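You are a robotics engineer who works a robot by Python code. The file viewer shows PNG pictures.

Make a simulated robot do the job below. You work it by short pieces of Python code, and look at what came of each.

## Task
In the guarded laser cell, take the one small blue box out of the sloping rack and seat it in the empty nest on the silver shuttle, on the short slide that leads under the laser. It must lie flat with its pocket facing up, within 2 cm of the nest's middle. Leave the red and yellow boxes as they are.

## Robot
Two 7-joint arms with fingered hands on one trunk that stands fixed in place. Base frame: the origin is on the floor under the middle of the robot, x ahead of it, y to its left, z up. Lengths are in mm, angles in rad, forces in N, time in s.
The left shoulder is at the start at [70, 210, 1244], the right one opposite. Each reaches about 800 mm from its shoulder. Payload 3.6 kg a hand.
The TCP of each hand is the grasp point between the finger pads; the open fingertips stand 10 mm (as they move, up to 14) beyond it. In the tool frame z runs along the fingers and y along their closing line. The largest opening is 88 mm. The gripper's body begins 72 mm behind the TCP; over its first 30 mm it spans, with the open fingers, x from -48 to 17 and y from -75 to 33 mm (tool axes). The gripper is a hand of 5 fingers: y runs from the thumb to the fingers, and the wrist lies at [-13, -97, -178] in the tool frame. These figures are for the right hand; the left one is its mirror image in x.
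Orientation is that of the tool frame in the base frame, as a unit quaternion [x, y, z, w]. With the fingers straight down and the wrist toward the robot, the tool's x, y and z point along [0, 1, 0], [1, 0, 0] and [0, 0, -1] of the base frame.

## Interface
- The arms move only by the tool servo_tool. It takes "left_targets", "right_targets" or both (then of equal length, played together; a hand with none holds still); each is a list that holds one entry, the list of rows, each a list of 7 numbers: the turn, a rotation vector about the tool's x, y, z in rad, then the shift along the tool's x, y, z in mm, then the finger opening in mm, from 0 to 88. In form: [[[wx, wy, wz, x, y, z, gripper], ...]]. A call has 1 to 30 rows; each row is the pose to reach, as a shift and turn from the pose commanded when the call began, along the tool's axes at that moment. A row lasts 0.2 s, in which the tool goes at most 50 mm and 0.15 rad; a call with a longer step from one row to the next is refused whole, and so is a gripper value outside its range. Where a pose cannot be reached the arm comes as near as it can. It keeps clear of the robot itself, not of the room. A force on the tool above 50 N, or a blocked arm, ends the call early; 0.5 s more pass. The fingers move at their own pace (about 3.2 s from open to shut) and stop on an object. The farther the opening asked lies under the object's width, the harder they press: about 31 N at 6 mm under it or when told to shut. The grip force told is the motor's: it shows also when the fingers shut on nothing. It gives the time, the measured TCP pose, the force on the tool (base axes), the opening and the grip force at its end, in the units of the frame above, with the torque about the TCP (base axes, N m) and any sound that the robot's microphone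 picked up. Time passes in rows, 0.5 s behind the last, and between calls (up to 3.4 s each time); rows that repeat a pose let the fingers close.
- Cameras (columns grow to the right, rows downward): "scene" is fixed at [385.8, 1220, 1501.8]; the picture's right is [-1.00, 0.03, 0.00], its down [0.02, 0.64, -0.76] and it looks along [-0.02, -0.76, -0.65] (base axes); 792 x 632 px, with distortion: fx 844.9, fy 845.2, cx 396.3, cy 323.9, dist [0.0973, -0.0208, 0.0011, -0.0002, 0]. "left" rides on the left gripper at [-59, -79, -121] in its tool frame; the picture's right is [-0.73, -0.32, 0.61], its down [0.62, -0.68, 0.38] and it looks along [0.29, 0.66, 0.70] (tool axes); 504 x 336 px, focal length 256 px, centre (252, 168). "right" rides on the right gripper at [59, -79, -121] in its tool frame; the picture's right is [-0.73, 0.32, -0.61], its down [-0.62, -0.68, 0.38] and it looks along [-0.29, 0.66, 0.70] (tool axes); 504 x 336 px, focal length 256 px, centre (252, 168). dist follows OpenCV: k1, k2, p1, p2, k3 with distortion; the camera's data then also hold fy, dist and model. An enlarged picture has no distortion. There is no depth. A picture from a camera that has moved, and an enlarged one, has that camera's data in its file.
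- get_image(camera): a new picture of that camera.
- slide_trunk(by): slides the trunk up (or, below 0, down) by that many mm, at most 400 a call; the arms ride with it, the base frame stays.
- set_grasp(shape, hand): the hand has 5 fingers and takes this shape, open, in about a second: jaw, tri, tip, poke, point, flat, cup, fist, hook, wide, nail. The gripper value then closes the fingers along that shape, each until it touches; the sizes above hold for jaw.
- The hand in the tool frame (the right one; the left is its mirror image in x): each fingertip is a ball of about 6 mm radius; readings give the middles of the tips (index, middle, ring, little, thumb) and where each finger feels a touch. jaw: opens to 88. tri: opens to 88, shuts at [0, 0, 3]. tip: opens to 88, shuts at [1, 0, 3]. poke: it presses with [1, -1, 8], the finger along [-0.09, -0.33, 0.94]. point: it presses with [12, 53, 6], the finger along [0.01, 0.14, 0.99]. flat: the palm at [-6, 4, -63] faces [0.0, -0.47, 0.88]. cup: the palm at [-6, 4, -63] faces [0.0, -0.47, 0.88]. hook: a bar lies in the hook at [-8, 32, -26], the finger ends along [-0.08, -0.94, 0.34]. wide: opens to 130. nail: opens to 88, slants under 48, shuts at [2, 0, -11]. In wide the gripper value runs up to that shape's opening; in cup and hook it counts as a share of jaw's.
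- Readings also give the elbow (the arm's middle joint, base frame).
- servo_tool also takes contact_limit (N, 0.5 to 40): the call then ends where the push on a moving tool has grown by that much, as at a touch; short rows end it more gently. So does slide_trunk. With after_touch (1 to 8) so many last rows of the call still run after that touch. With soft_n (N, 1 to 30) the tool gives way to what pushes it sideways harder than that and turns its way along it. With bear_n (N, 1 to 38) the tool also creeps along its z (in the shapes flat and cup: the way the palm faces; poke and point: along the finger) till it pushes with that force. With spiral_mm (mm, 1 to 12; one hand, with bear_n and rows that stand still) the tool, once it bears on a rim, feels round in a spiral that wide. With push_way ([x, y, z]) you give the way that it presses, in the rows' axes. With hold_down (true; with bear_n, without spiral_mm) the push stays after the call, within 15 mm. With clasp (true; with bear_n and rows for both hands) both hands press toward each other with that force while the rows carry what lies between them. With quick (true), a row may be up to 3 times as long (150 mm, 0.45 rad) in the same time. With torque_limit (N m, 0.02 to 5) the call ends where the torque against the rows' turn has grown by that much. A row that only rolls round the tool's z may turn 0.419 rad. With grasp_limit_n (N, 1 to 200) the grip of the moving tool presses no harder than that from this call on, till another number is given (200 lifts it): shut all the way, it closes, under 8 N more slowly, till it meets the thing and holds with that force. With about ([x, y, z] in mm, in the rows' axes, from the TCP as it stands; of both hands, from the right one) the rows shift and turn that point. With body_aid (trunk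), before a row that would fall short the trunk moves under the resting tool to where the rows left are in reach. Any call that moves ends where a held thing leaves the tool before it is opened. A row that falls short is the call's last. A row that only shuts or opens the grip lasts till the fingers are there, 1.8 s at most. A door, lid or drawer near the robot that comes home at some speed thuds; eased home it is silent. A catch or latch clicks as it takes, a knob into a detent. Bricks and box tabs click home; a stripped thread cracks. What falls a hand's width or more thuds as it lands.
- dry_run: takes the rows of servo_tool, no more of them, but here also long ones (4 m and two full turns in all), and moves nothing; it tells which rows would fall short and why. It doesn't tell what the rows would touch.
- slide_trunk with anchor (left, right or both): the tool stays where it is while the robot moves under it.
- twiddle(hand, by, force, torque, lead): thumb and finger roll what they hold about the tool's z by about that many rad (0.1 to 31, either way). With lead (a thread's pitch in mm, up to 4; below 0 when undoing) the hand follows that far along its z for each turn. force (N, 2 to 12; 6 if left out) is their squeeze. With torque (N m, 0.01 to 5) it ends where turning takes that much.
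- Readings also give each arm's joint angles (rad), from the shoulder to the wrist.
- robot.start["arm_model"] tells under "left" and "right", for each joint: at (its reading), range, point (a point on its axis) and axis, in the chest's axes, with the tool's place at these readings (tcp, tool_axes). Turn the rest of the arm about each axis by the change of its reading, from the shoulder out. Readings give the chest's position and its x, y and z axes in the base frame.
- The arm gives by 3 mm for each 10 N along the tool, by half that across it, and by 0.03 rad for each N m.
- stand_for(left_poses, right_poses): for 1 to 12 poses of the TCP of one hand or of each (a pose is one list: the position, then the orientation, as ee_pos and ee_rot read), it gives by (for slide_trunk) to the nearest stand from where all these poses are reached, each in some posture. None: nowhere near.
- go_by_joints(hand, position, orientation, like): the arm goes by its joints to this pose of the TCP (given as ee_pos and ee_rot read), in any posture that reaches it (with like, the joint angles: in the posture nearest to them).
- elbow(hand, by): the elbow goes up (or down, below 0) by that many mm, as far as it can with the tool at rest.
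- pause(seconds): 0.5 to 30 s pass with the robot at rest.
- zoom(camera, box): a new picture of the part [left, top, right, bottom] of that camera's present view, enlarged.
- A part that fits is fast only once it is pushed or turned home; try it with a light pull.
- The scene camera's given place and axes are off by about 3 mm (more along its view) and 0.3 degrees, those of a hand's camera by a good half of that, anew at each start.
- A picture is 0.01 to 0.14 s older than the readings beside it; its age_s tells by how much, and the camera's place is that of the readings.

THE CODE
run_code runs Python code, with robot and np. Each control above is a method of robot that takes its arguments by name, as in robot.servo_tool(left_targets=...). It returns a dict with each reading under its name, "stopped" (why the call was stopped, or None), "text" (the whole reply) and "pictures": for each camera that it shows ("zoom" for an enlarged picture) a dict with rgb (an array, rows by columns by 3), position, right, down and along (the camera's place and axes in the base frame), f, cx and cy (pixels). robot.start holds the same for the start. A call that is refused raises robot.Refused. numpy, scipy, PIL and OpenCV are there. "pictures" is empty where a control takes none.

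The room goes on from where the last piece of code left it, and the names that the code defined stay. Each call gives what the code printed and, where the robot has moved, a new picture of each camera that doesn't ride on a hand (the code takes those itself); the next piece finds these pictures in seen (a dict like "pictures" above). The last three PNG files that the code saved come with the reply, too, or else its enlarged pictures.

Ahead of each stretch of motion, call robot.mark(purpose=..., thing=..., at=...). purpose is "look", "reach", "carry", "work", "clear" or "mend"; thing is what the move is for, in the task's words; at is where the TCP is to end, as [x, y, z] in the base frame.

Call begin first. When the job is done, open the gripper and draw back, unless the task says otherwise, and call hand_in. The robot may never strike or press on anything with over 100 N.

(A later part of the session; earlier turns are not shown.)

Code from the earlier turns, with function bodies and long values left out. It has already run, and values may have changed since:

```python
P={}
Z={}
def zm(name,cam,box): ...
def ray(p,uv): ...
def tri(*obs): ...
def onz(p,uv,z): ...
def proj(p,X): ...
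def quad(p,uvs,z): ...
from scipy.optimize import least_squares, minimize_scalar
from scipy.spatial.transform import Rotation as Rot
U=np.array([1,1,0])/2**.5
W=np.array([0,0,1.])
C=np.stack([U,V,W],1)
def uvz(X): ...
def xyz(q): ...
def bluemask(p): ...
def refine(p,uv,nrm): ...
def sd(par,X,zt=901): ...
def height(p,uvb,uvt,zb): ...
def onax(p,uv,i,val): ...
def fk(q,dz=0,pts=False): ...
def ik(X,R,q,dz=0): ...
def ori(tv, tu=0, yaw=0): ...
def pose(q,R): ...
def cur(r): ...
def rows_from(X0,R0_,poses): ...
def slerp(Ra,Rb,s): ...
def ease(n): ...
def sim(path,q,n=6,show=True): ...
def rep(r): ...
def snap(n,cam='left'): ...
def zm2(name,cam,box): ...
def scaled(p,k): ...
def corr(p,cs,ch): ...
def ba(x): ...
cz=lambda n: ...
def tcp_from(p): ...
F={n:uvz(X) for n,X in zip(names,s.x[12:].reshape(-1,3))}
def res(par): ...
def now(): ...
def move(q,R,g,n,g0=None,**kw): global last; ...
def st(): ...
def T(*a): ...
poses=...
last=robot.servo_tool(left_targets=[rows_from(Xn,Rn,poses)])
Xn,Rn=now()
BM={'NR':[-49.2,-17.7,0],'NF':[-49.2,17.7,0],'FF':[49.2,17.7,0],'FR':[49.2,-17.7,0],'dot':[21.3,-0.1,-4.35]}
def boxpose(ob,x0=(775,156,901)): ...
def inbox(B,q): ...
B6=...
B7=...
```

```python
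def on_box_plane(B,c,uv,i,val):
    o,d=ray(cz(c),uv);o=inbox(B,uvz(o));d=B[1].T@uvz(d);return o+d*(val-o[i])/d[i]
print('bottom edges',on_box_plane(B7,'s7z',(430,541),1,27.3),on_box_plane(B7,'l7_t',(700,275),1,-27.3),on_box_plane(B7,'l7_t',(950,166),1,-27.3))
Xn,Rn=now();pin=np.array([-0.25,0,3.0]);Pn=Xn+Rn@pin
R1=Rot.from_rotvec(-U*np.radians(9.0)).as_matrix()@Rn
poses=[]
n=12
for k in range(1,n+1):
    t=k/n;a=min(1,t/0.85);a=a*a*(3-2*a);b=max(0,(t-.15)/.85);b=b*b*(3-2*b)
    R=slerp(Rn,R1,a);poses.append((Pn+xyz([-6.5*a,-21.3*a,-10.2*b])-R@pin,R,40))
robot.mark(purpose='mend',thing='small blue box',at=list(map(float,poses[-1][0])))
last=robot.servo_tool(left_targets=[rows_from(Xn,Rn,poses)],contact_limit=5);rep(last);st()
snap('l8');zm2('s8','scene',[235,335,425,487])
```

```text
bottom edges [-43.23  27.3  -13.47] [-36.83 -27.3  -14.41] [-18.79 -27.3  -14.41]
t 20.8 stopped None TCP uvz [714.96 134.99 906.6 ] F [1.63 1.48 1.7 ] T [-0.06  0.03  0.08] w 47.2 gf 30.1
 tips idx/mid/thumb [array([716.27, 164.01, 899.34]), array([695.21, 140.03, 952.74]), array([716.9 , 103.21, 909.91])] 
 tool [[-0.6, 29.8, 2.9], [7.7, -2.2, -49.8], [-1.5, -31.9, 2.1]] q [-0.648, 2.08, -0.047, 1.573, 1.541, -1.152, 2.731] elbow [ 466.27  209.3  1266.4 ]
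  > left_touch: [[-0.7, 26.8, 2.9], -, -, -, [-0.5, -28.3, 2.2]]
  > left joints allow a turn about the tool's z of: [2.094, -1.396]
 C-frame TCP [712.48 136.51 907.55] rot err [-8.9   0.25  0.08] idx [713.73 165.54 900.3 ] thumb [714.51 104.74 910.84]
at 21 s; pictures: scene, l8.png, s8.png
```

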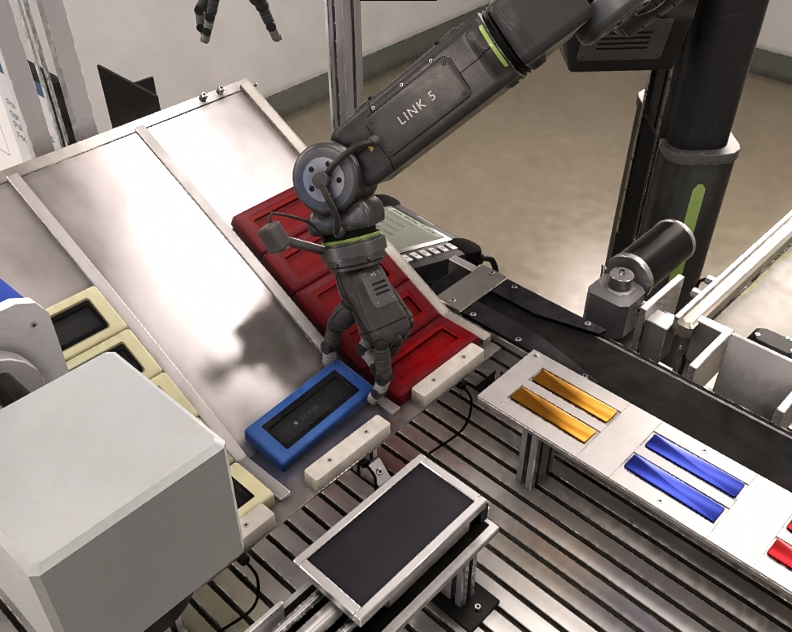

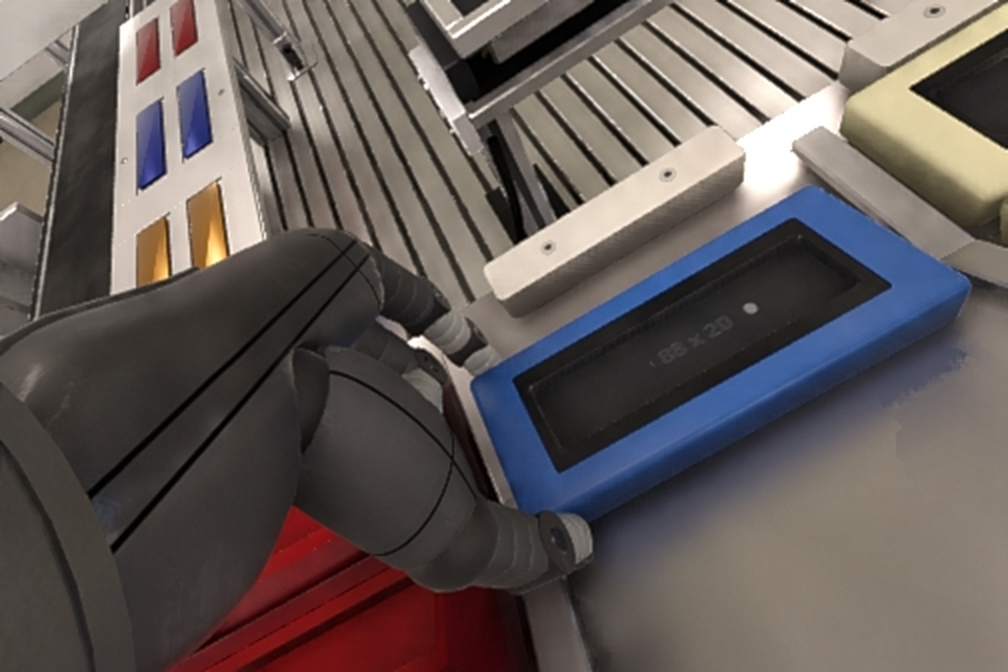

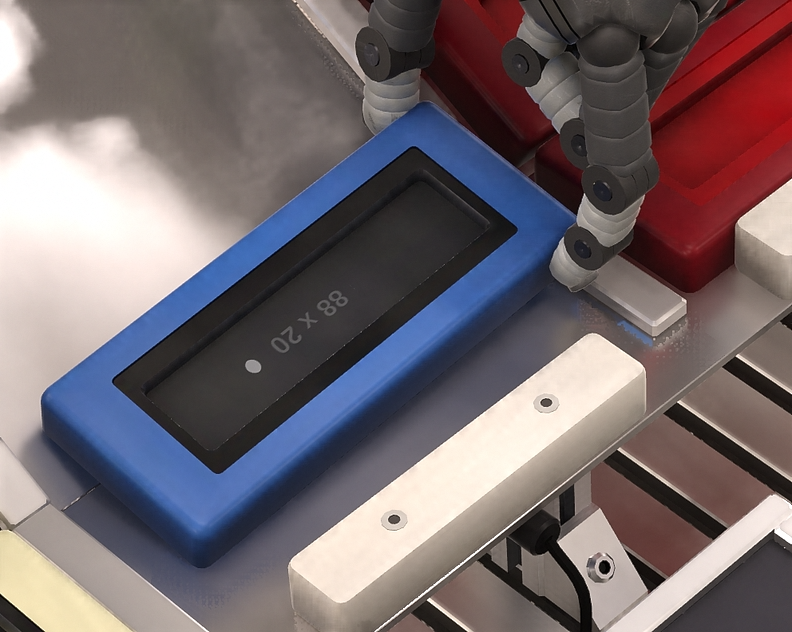

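```python
Z['l8']=scaled(P['l8'],2)
B8=boxpose({'s8':dict(NR=(414,144),NF=(521,229),FF=(217,477),FR=(110,380),dot=(253,366.5)),'l8':dict(NR=(560,474),NF=(511,380),FF=(795,217),FR=(894,287),dot=(751,308.5))})
print(inbox(B8,[713.73,165.54,900.3]),inbox(B8,[714.51,104.74,910.84]))
for s_ in ([63.3,27.3,-15],[63.3,-27.3,-15],[-63.3,27.3,-15],[-63.3,-27.3,-15]): print(B8[0]+B8[1]@s_)
Xn,Rn=now()
for tv in (20,23,26):
  poses=[(xyz([768,140,975]),ori(tv,5),40),(xyz([800,225,985]),ori(tv,2),40),(xyz([833,307.5,965]),ori(tv),40),(xyz([833,307.5,948]),ori(tv),40),(xyz([838,310,946]),ori(tv),40)]
  print(tv,robot.dry_run(left_targets=[rows_from(Xn,Rn,poses)])['text'][:400])
  sim([([767,136,905],ori(tv-2.5,9),-81),([768,140,975],ori(tv,5),-81),([833,307.5,948],ori(tv),-81)],np.array(last['left_joint angles']))
```

```text
box top centre [768.93 136.25 908.7 ] rot deg (u,v,z) [-10.36   3.01   1.41] rms 0.27
[-54.07  31.92  -5.73] [-55.07 -29.78  -6.31]
[830.58 161.63 885.63]
[832.17 107.94 895.41]
[704.19 159.14 892.53]
[705.78 105.45 902.31]
20 every row is in reach
left fingertips at the last pose, as now bent (base frame): [[356.0, 834.0, 943.0], [361.0, 794.0, 990.0], [352.0, 782.0, 990.0], [345.0, 774.0, 990.0], [400.0, 790.0, 944.0]]
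[767, 136, 905] [-0.89  2.13  0.11  1.3   1.62 -1.08  2.62] 0.0 elbow [ 484.    178.17 1244.55]
[768, 140, 975] [-0.68  2.17  0.01  1.37  1.58 -1.22  2.61] 0.0 elbow [ 469.18  185.72 1280.15]
[833, 307.5, 948] [-1.03  2.    0.11  0.77  1.68 -1.01  2.12] 0.0 elbow [ 483.86  203.95 1206.47]
23 every row is in reach
left fingertips at the last pose, as now bent (base frame): [[356.0, 834.0, 943.0], [359.0, 792.0, 989.0], [350.0, 780.0, 988.0], [343.0, 772.0, 988.0], [400.0, 790.0, 944.0]]
[767, 136, 905] [-0.87  2.12  0.08  1.35  1.56 -1.06  2.71] 0.0 elbow [ 482.31  181.13 1247.5 ]
[768, 140, 975] [-0.65  2.17 -0.02  1.42  1.53 -1.19  2.69] 0.0 elbow [ 466.94  188.53 1283.16]
[833, 307.5, 948] [-0.95  1.99  0.05  0.85  1.6  -0.98  2.23] 0.0 elbow [ 479.38  212.65 1213.34]
26 every row is in reach
left fingertips at the last pose, as now bent (base frame): [[356.0, 834.0, 943.0], [358.0, 791.0, 987.0], [349.0, 779.0, 986.0], [342.0, 770.0, 985.0], [400.0, 790.0, 944.0]]
[767, 136, 905] [-0.84  2.12  0.05  1.39  1.5  -1.04  2.8 ] 0.0 elbow [ 480.91  183.41 1249.94]
[768, 140, 975] [-0.63  2.17 -0.04  1.46  1.48 -1.17  2.78] 0.0 elbow [ 465.03  190.69 1285.79]
[833, 307.5, 948] [-0.87  1.97 -0.01  0.93  1.52 -0.94  2.33] 0.0 elbow [ 475.33  219.97 1218.56]
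at 21 s; pictures: scene
```

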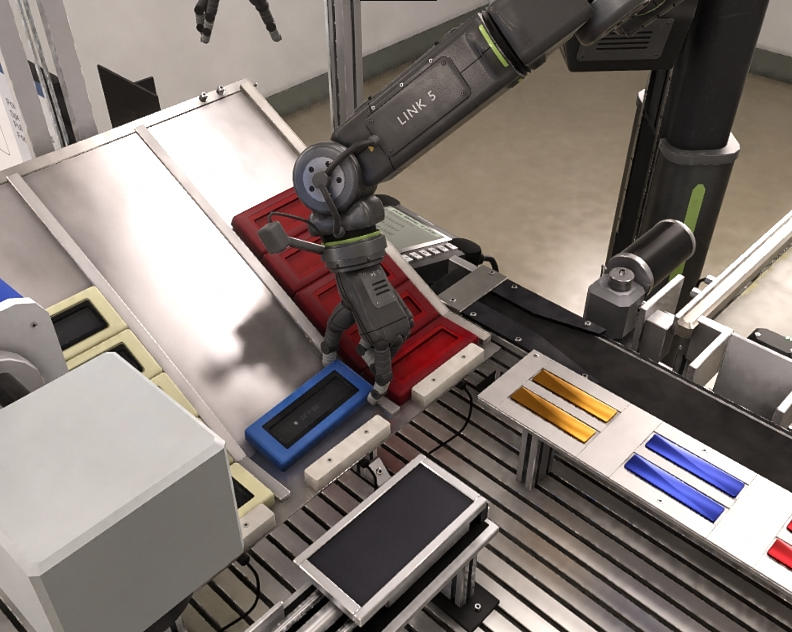

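```python
Xn,Rn=now()
robot.mark(purpose='mend',thing='small blue box',at=list(map(float,xyz([768,136,906]))))
last=robot.servo_tool(left_targets=[rows_from(Xn,Rn,[(Xn+xyz([-0.5,-0.3,-0.8]),Rn,50),(Xn+xyz([-0.5,-0.3,-0.8]),Rn,62)])]);rep(last);st()
snap('l9');zm2('s9','scene',[235,335,425,487])
```

```text
t 22.5 stopped None TCP uvz [714.32 135.2  906.1 ] F [0.64 0.78 0.7 ] T [-0.03  0.03  0.04] w 62.2 gf 0.1
 tips idx/mid/thumb [array([714.62, 171.03, 897.72]), array([697.28, 137.06, 943.62]), array([715.75,  97.89, 910.25])] 
 tool [[0.4, 36.7, 2.7], [7.3, -4.0, -40.4], [-1.0, -37.5, 2.0]] q [-0.651, 2.082, -0.045, 1.574, 1.541, -1.152, 2.735] elbow [ 468.74  208.53 1263.3 ]
  > left_touch: [-, -, -, -, [5.5, -39.8, 4.6]]
  > left joints allow a turn about the tool's z of: [2.094, -1.396]
 C-frame TCP [712.68 134.04 906.11] rot err [-8.89  0.16 -0.02] idx [712.97 169.88 897.74] thumb [714.14  96.72 910.24]
at 22 s; pictures: scene, l9.png, s9.png
```

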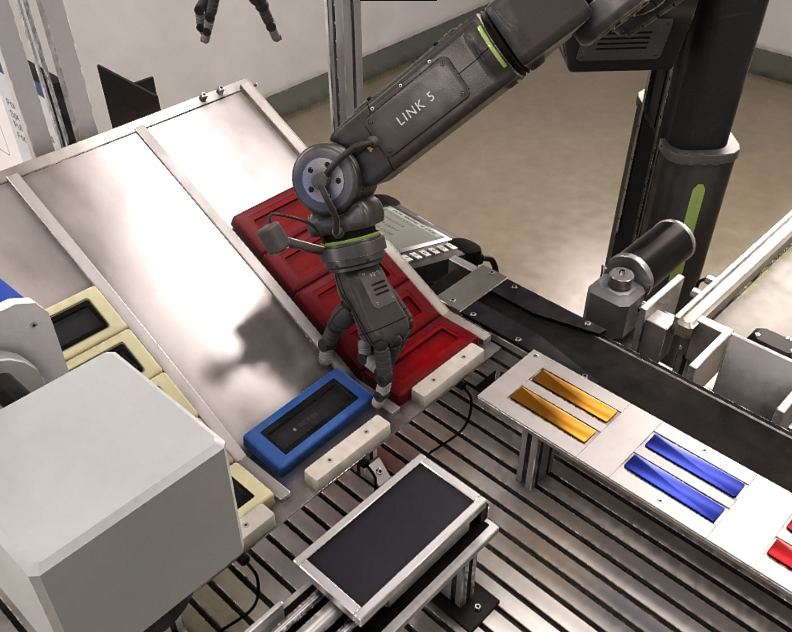

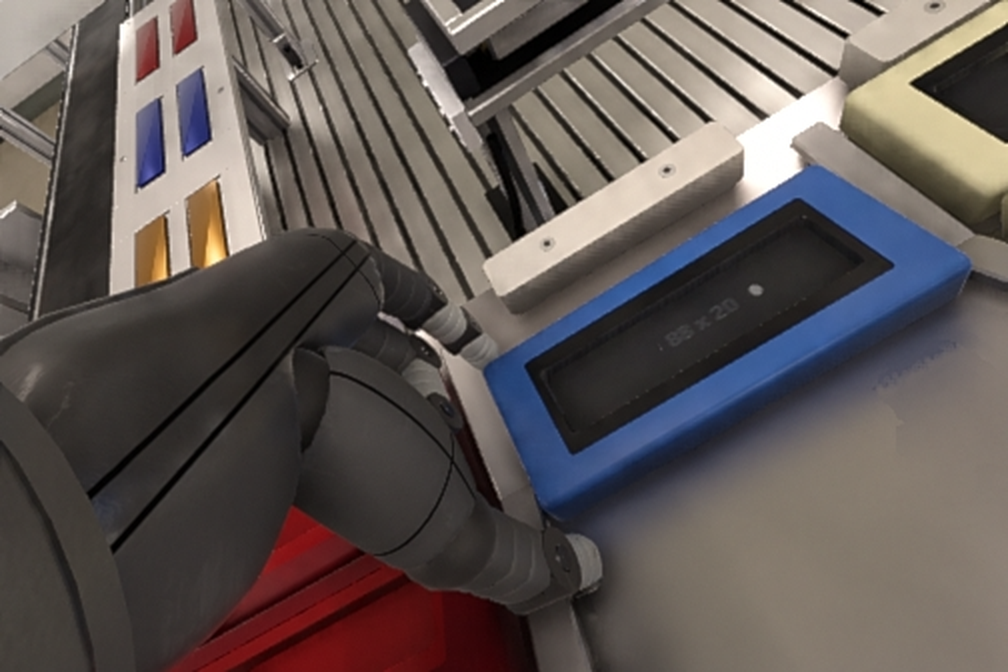

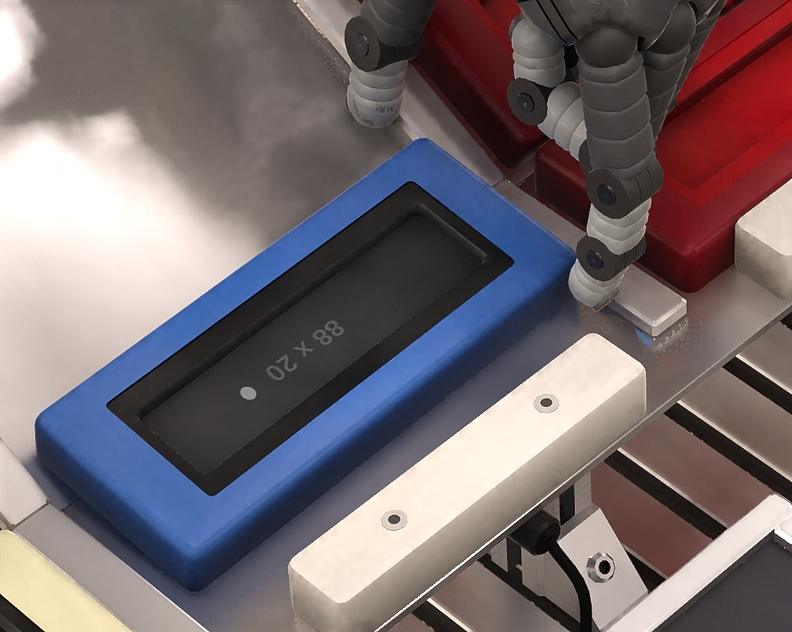

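```python
Z['l9']=scaled(P['l9'],2)
B9=boxpose({'s9':dict(NR=(411,179),NF=(516,262),FF=(211,499),FR=(104,404),dot=(249,393.5)),'l9':dict(NR=(573,457),NF=(523,364),FF=(798,197),FR=(896,266),dot=(756,290))})
print(inbox(B9,[712.97,169.88,897.74]),inbox(B9,[714.14,96.72,910.24]))
for s_ in ([63.3,27.3,-15],[63.3,-27.3,-15],[-63.3,27.3,-15],[-63.3,-27.3,-15]): print(B9[0]+B9[1]@s_)
snap('l9b');zm2('s9b','scene',[235,335,425,487]);st()
```

```text
box top centre [773.67 138.79 904.49] rot deg (u,v,z) [-7.9   0.13  1.26] rms 0.55
[-59.99  33.05  -2.46] [-60.45 -41.14  -0.14]
[836.34 165.14 885.64]
[837.55 111.07 893.15]
[709.77 162.39 886.12]
[710.98 108.32 893.62]
 C-frame TCP [712.68 134.04 906.11] rot err [-8.89  0.16 -0.02] idx [712.97 169.88 897.74] thumb [714.14  96.72 910.24]
at 22 s; pictures: l9b.png, s9b.png
```

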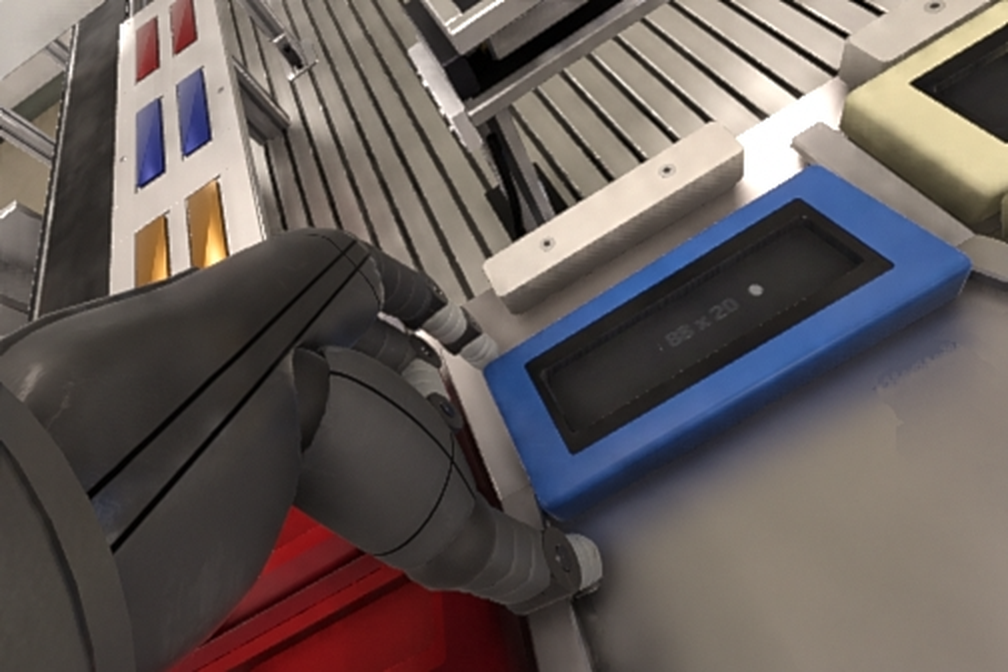

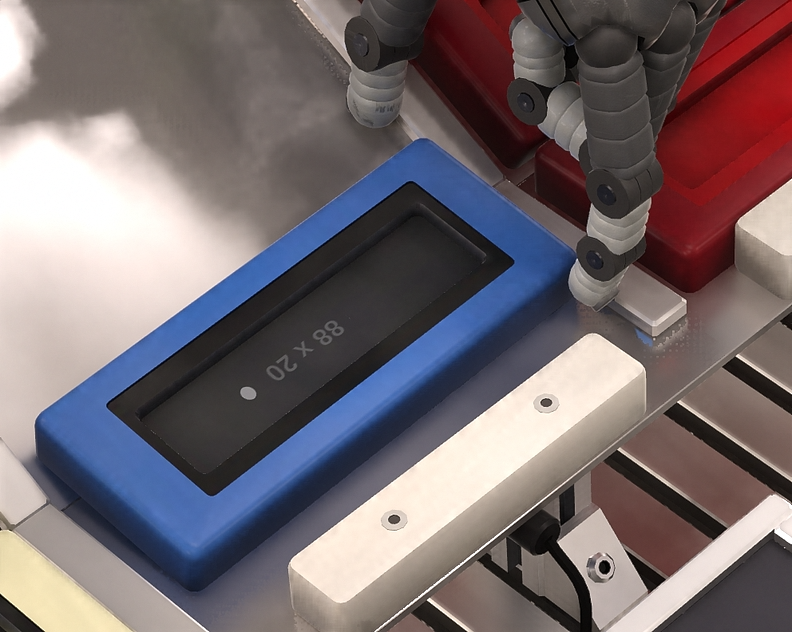

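```python
def boxR(B): return C@B[1]@C.T
Rg=boxR(B9)@ori(22);RG=Rg
Xn,Rn=now();pin=np.array([-0.2,-0.6,2.8]);Pn=Xn+Rn@pin
Pg=xyz(B9[0]+B9[1]@[0,-0.8,-3.0])
poses=[];n=10
for k in range(1,n+1):
    t=k/n;a=min(1,t/0.9);a=a*a*(3-2*a);b=max(0,(t-.45)/.55);b=b*b*(3-2*b)
    d=uvz(Pg-Pn);R=slerp(Rn,Rg,a)
    poses.append((Pn+xyz([d[0]*a,d[1]*a,d[2]*b+1.0*np.sin(np.pi*t)])-R@pin,R,62 if t<0.6 else 58))
robot.mark(purpose='mend',thing='small blue box',at=list(map(float,poses[-1][0])))
last=robot.servo_tool(left_targets=[rows_from(Xn,Rn,poses)],contact_limit=5);rep(last);st()
snap('l10');zm2('s10','scene',[235,335,425,487])
```

```text
t 25.5 stopped None TCP uvz [771.95 138.66 905.1 ] F [-0.21 -0.21 -0.3 ] T [ 0.    0.   -0.01] w 58.3 gf 0.0
 tips idx/mid/thumb [array([772.59, 173.51, 897.09]), array([750.24, 139.07, 940.17]), array([773.92, 103.4 , 906.83])] 
 tool [[-0.1, 35.6, 3.4], [7.3, -4.0, -40.4], [0.0, -35.2, 3.4]] q [-0.869, 2.129, 0.079, 1.353, 1.539, -1.072, 2.752] elbow [ 481.33  179.53 1248.7 ]
  > left joints allow a turn about the tool's z of: [2.094, -0.873]
 C-frame TCP [769.34 139.66 904.75] rot err [ 0.02  0.26 -0.02] idx [769.9  174.52 896.77] thumb [771.39 104.39 906.44]
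at 25 s; pictures: scene, l10.png, s10.png
```

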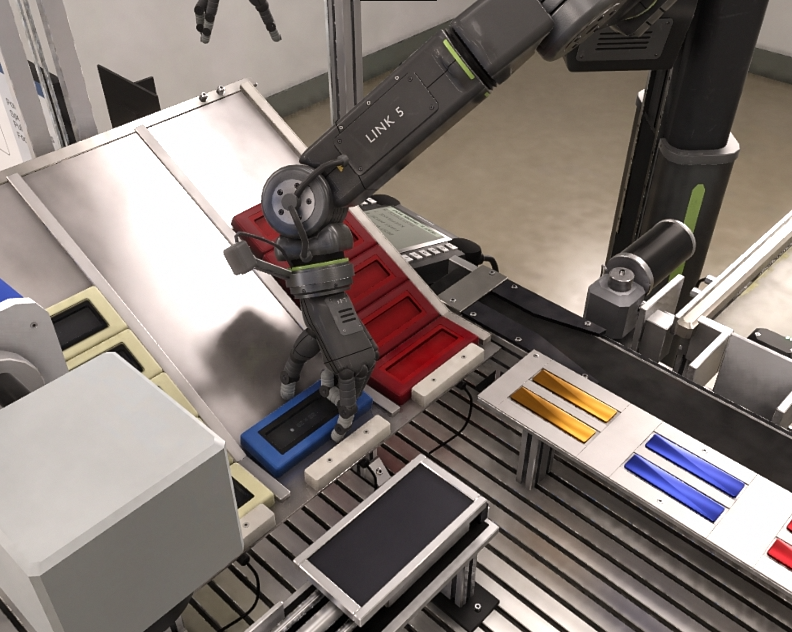

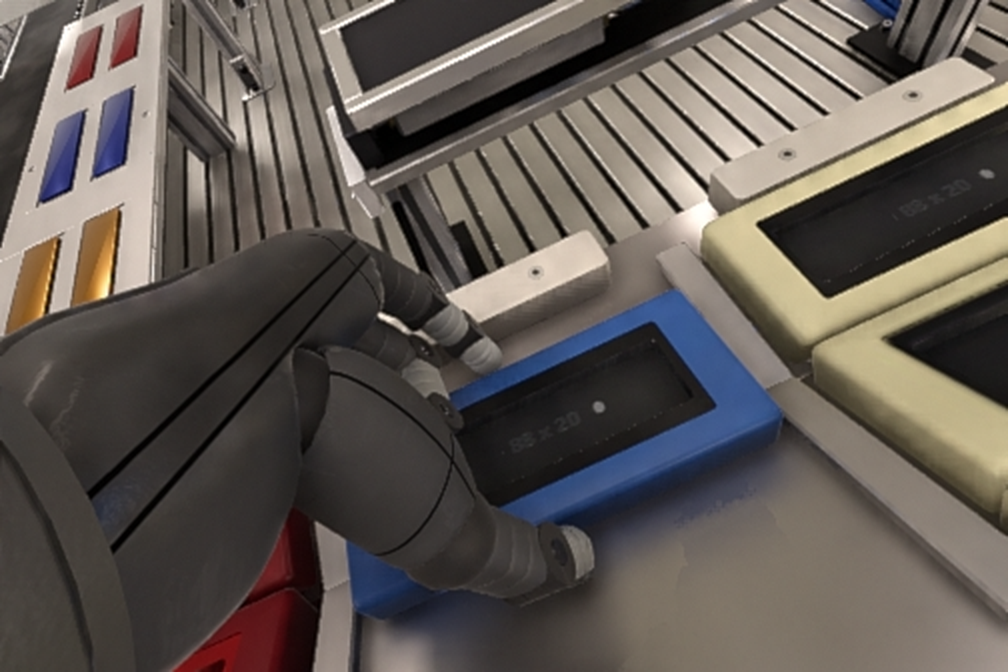

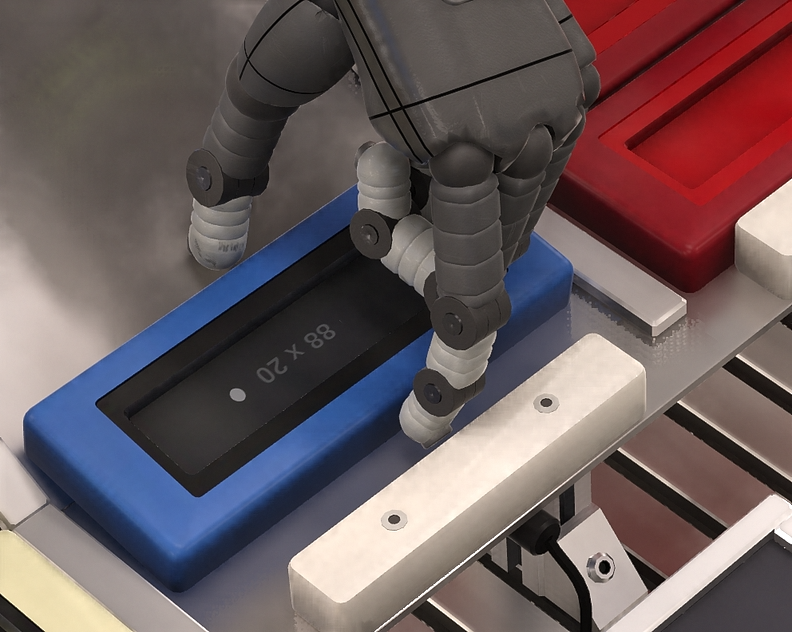

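```python
Z['l10']=scaled(P['l10'],2)
B10=boxpose({'s10':dict(FF=(197,500),FR=(93,402),dot=(237.5,395)),'l10':dict(FF=(654,320),FR=(717,408),dot=(599.5,407.5))})
# same with the box held to the rack: no pitch
def boxpose2(ob,lines,x0):
    def r(x):
        R=Rot.from_rotvec(x[3:]).as_matrix();out=[]
        for c,dd in ob.items():
            for k,uv in dd.items():
                o,d=ray(cz(c),uv);out.append(np.cross(xyz(x[:3]+R@BM[k])-o,d))
        for c,uv,a,b in lines:
            o,d=ray(cz(c),uv);A=xyz(x[:3]+R@BM[a]);Bq=xyz(x[:3]+R@BM[b]);nn=np.cross(Bq-A,d);out.append([nn@(A-o)/np.linalg.norm(nn)])
        return np.concatenate(out)
    s=least_squares(r,[*x0,0,0,0]);R=Rot.from_rotvec(s.x[3:]).as_matrix()
    print('box top centre',s.x[:3],'rot deg (u,v,z)',np.degrees(s.x[3:]),'rms',np.sqrt((s.fun**2).mean()*3).round(2));return s.x[:3],R
B10=boxpose2({'s10':dict(FF=(197,500),FR=(93,402),dot=(237.5,395)),'l10':dict(FF=(654,320),FR=(717,408),dot=(599.5,407.5))},
  [('s10',(348,224),'NR','FR'),('s10',(425,330),'NF','FF'),('l10',(505,505),'NR','FR'),('l10',(462,408),'NF','FF')],[775,138,904])
ti=T(('s10',(424,417)),('l10',(483,357)));tt=T(('s10',(217,243)),('l10',(567,553)));print(ti,tt)
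print(inbox(B10,ti[0]),inbox(B10,tt[0]),inbox(B10,[769.9,174.52,896.77]),inbox(B10,[771.39,104.39,906.44]))
print('screwF',T(('s10',(394.5,519)),('l10',(535.5,272.5))))
```

```text
box top centre [774.96 138.88 904.59] rot deg (u,v,z) [-8.85  0.1  -0.5 ] rms 0.59
box top centre [774.98 138.65 905.08] rot deg (u,v,z) [-8.48  0.74 -0.18] rms 0.56
(array([769.7 , 172.72, 898.09]), [1.02, 1.02]) (array([771.15, 103.16, 908.04]), [0.56, 0.56])
[-5.33 34.71 -1.96] [ -3.73 -35.55  -2.35] [-5.13 36.69 -3.  ] [ -3.47 -34.09  -3.75]
screwF (array([798.47, 193.04, 902.56]), [0.56, 0.56])
at 25 s; pictures: none, as the robot has not moved
```

```python
Xn,Rn=now();R1=Rot.from_rotvec(W*np.radians(-1.4)).as_matrix()@Rn;RG=R1
poses=[(Xn+xyz([2.2,0,-0.3]),slerp(Rn,R1,.5),58),(Xn+xyz([4.5,0.1,-1.6]),R1,58),(Xn+xyz([4.7,0.2,-3.2]),R1,58),(Xn+xyz([4.7,0.2,-3.6]),R1,54),(Xn+xyz([4.7,0.1,-3.6]),R1,47),(Xn+xyz([4.7,0,-3.6]),R1,40),(Xn+xyz([4.7,0,-3.6]),R1,40)]
last=robot.servo_tool(left_targets=[rows_from(Xn,Rn,poses)]);rep(last);st()
snap('l11');zm2('s11','scene',[235,335,425,487])
```

```text
t 27.9 stopped None TCP uvz [777.11 138.59 902.4 ] F [0.71 2.12 3.2 ] T [ 0.01  0.02 -0.01] w 46.3 gf 21.0
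 tips idx/mid/thumb [array([778.24, 168.65, 895.72]), array([752.47, 142.27, 945.56]), array([778.36, 107.37, 903.78])] 
 tool [[-0.1, 30.7, 2.6], [6.8, -2.5, -49.3], [-0.1, -31.1, 3.3]] q [-0.897, 2.129, 0.093, 1.325, 1.541, -1.051, 2.723] elbow [ 486.84  177.7  1245.7 ]
  > left_touch: [[-0.2, 28.0, 2.6], -, -, -, [-0.1, -28.1, 2.6]]
  > left joints allow a turn about the tool's z of: [2.094, -0.698]
 C-frame TCP [774.98 140.09 902.31] rot err [-0.13 -0.04  0.11] idx [776.03 170.16 895.68] thumb [776.28 108.87 903.64]
at 28 s; pictures: scene, l11.png, s11.png
```

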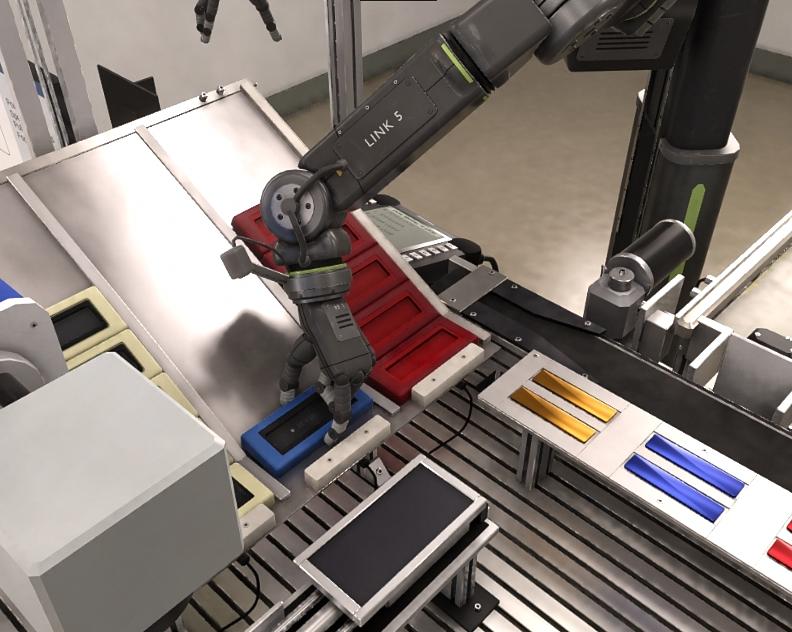

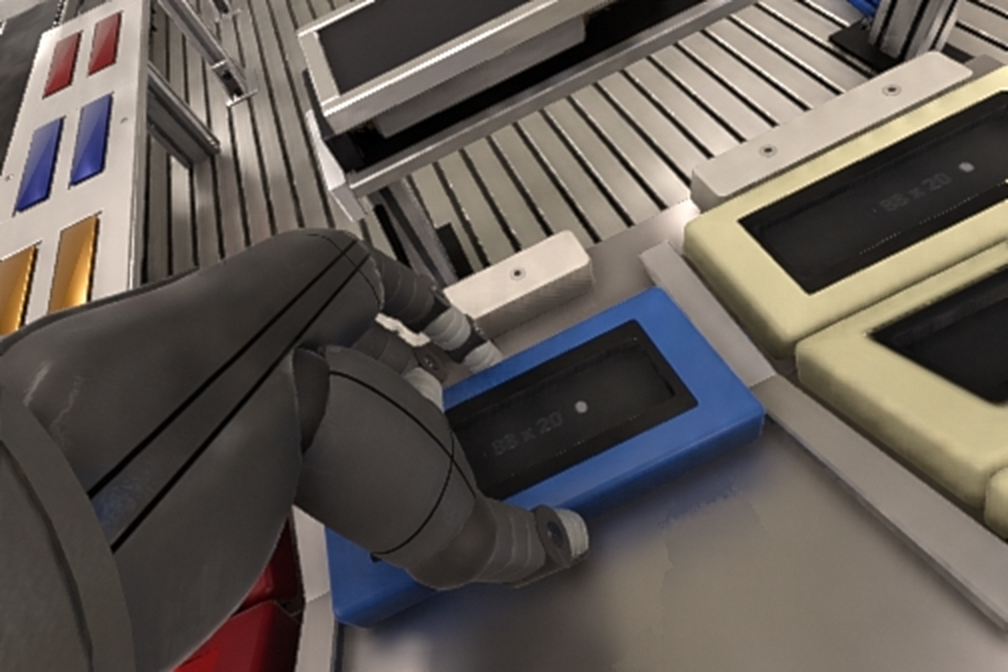

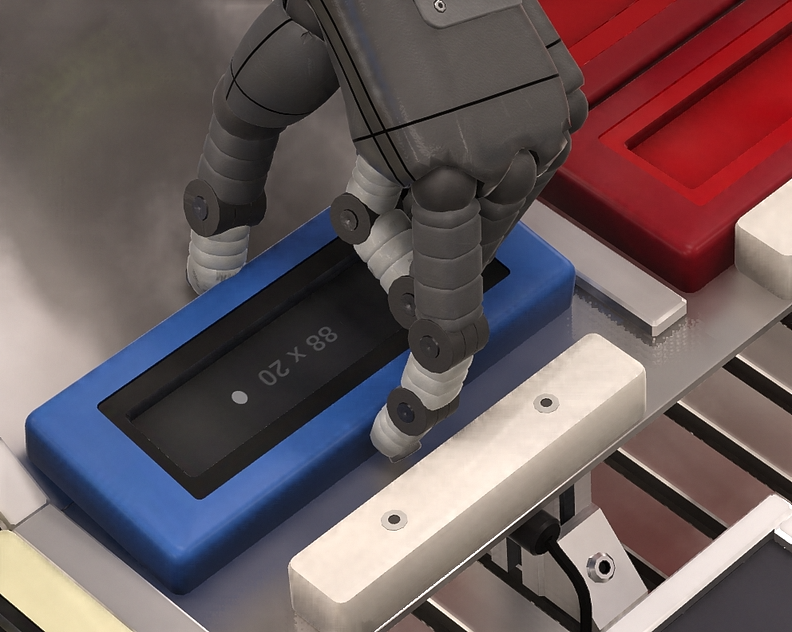

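```python
Z['l11']=scaled(P['l11'],2)
B11=boxpose2({'s11':dict(FF=(199,502),FR=(95,405),NF=(513,272),dot=(239.5,397.5)),'l11':dict(FF=(635,317),FR=(699,406),NR=(372,563),dot=(581.5,407.5))},[],[775,138,904])
print(inbox(B11,[776.03,170.16,895.68]),inbox(B11,[776.28,108.87,903.64]))
Xn,Rn=now()
RL=boxR(B11).T@Rn;RG=RL
robot.mark(purpose='carry',thing='small blue box',at=list(map(float,xyz([835,308,950]))))
move(uvz(Xn)+[0,2,26],slerp(Rn,RL,0.35),40,7)
snap('l12');zm2('s12','scene',[235,325,425,477])
```

```text
box top centre [775.53 139.94 905.08] rot deg (u,v,z) [-8.28 -0.05 -0.27] rms 0.46
[ 0.35 31.26 -4.95] [  0.89 -30.53  -5.9 ]
t 30.0 stopped None TCP uvz [777.39 141.42 928.1 ] F [-0.21  0.07 -0.9 ] T [-0.04  0.    0.02] w 40.7 gf 10.7
 tips idx/mid/thumb [array([779.09, 172.52, 922.38]), array([752.69, 143.01, 971.35]), array([779.59, 112.33, 928.49])] 
 tool [[-0.5, 31.5, 3.2], [6.8, -2.5, -49.3], [-1.2, -29.0, 3.0]] q [-0.827, 2.147, 0.063, 1.347, 1.527, -1.115, 2.71] elbow [ 482.53  178.05 1256.9 ]
  > left_touch: [[-0.1, 29.3, 3.1], -, -, -, [-1.6, -25.7, 2.6]]
  > left joints allow a turn about the tool's z of: [2.094, -0.873]
 C-frame TCP [776.42 142.37 926.24] rot err [-5.59 -0.3  -0.26] idx [778.08 173.48 920.55] thumb [778.65 113.28 926.59]
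at 30 s; pictures: scene, l12.png, s12.png
```

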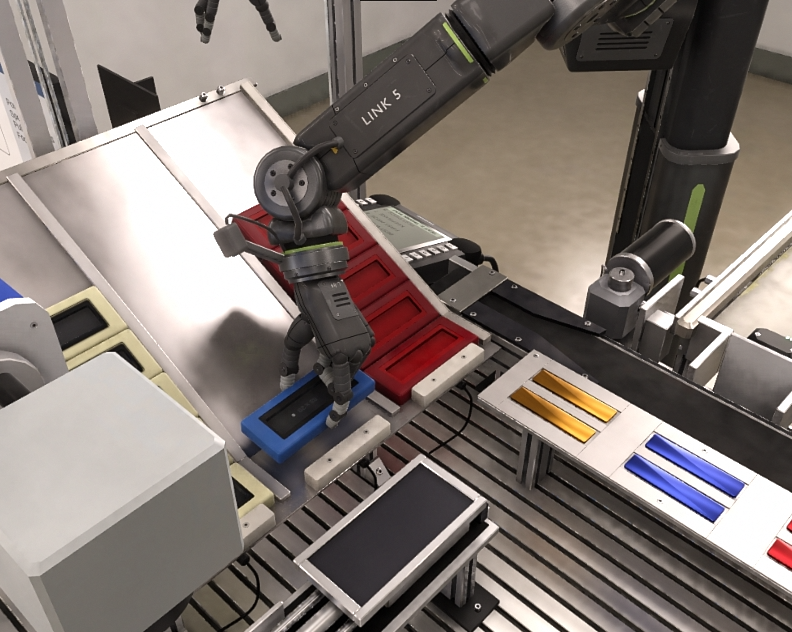

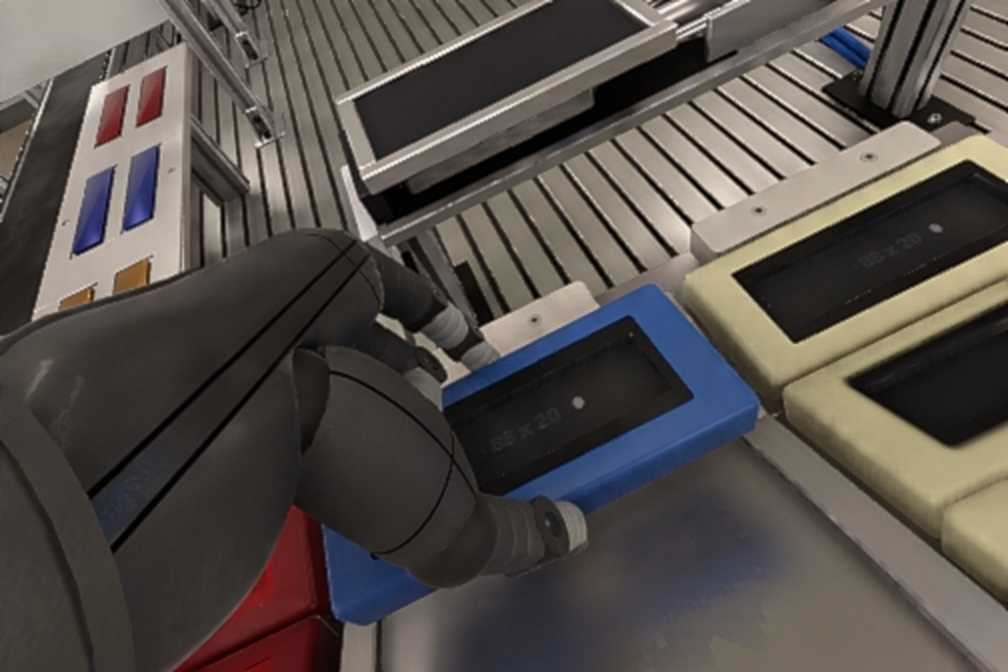

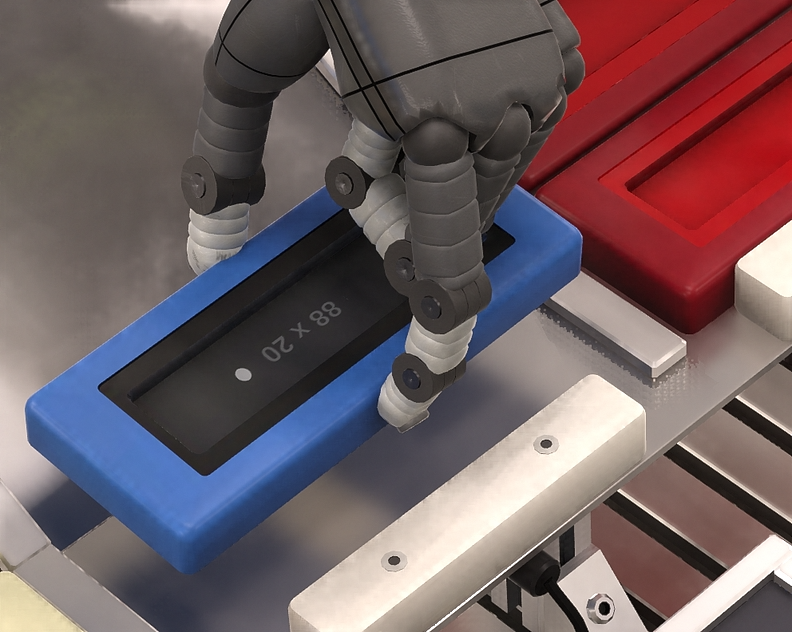

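```python
Z['l12']=scaled(P['l12'],2)
B12=boxpose2({'s12':dict(FF=(205,479),FR=(95,388),NF=(518,239),dot=(243,375)),'l12':dict(FF=(630,314),FR=(695,397),NR=(372,561),dot=(578.5,403))},[],[775,138,930])
print(inbox(B12,[778.08,173.48,920.55]),inbox(B12,[778.65,113.28,926.59]))
snap('l12b');zm2('s12b','scene',[235,325,425,477]);st()
```

```text
box top centre [776.38 143.47 929.67] rot deg (u,v,z) [-5.65  0.44  1.29] rms 0.31
[ 2.44 30.72 -6.11] [  1.63 -29.78  -6.03]
 C-frame TCP [776.42 142.37 926.24] rot err [-5.59 -0.3  -0.26] idx [778.08 173.48 920.55] thumb [778.65 113.28 926.59]
at 30 s; pictures: l12b.png, s12b.png
```

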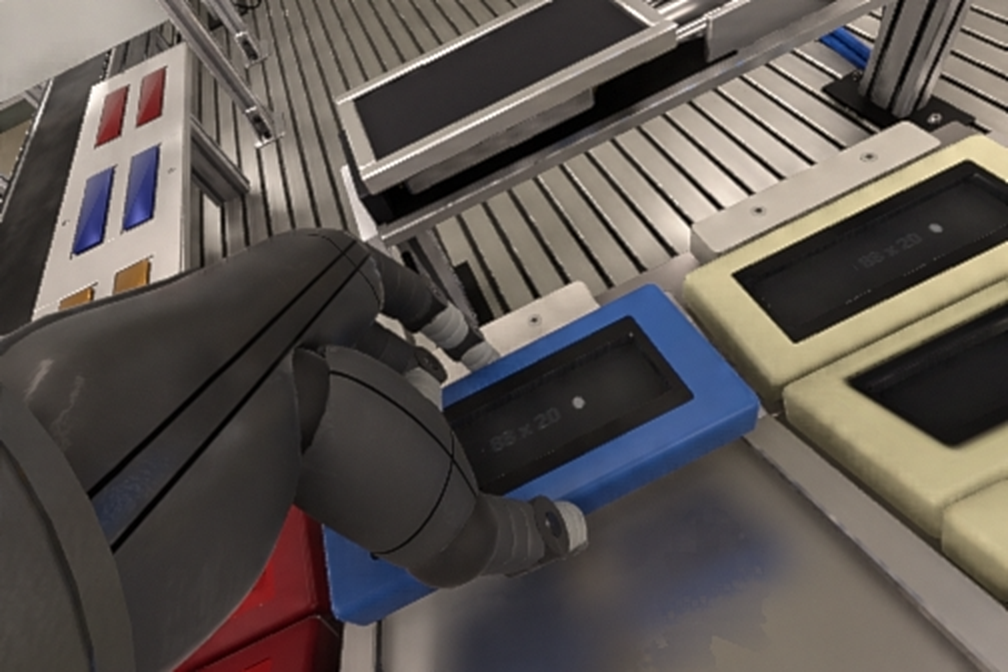

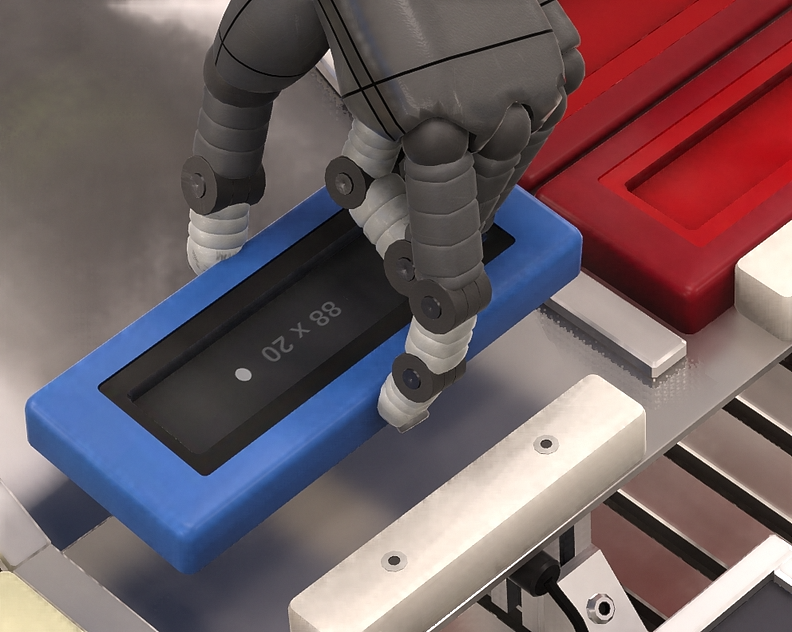

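```python
NC=np.mean([F[k] for k in ('nestNR','nestNF','nestFR','nestFF')],0);print(NC)
Xn,Rn=now();bt=Rn.T@(xyz(B12[0])-Xn);RL=boxR(B12).T@Rn;RG=RL
Pb=np.array([B12[0],[780,153,995],[831,298,1000],[NC[0],NC[1],965]])
poses=[]
for s_ in ease(18):
    p=(1-s_)**3*Pb[0]+3*s_*(1-s_)**2*Pb[1]+3*s_*s_*(1-s_)*Pb[2]+s_**3*Pb[3];R=slerp(Rn,RL,s_);poses.append((xyz(p)-R@bt,R,40))
rows=rows_from(Xn,Rn,poses)
d=robot.dry_run(left_targets=[rows])['text'];print(d[:200])
if d.startswith('every row'):
    robot.mark(purpose='carry',thing='small blue box',at=list(map(float,poses[-1][0]-[0,0,13])))
    last=robot.servo_tool(left_targets=[rows]);rep(last);st()
snap('l13');zm2('l13_z','left',[150,130,420,310+0]);zm2('s13','scene',[280,440,520,632])
```

```text
[834.45 307.66 940.26]
every row is in reach
left fingertips at the last pose, as now bent (base frame): [[355.0, 831.0, 960.0], [359.0, 788.0, 1005.0], [349.0, 777.0, 1005.0], [342.0, 769.0, 1005.0], [397.0, 788.0, 960.0]]
t 34.2 stopped None TCP uvz [836.93 305.47 962.5 ] F [ 0.92  0.92 -0.1 ] T [-0.02 -0.01  0.03] w 46.6 gf 31.2
 tips idx/mid/thumb [array([838.32, 335.48, 959.17]), array([ 813.18,  303.52, 1003.7 ]), array([835.88, 274.31, 959.06])] 
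 tool [[0.6, 30.0, 3.6], [6.5, -2.1, -47.1], [1.6, -31.2, 2.8]] q [-0.873, 1.977, 0.045, 0.871, 1.559, -1.016, 2.189] elbow [ 477.93  217.86 1222.1 ]
  > left_touch: [[2.0, 27.3, 3.1], -, -, -, [2.3, -27.4, 2.7]]
  > left joints allow a turn about the tool's z of: [2.269, -0.175]
 C-frame TCP [835.55 306.33 961.43] rot err [0.05 0.09 0.12] idx [836.97 336.33 958.07] thumb [834.47 275.17 958.02]
at 34 s; pictures: scene, l13.png, l13_z.png, s13.png
```

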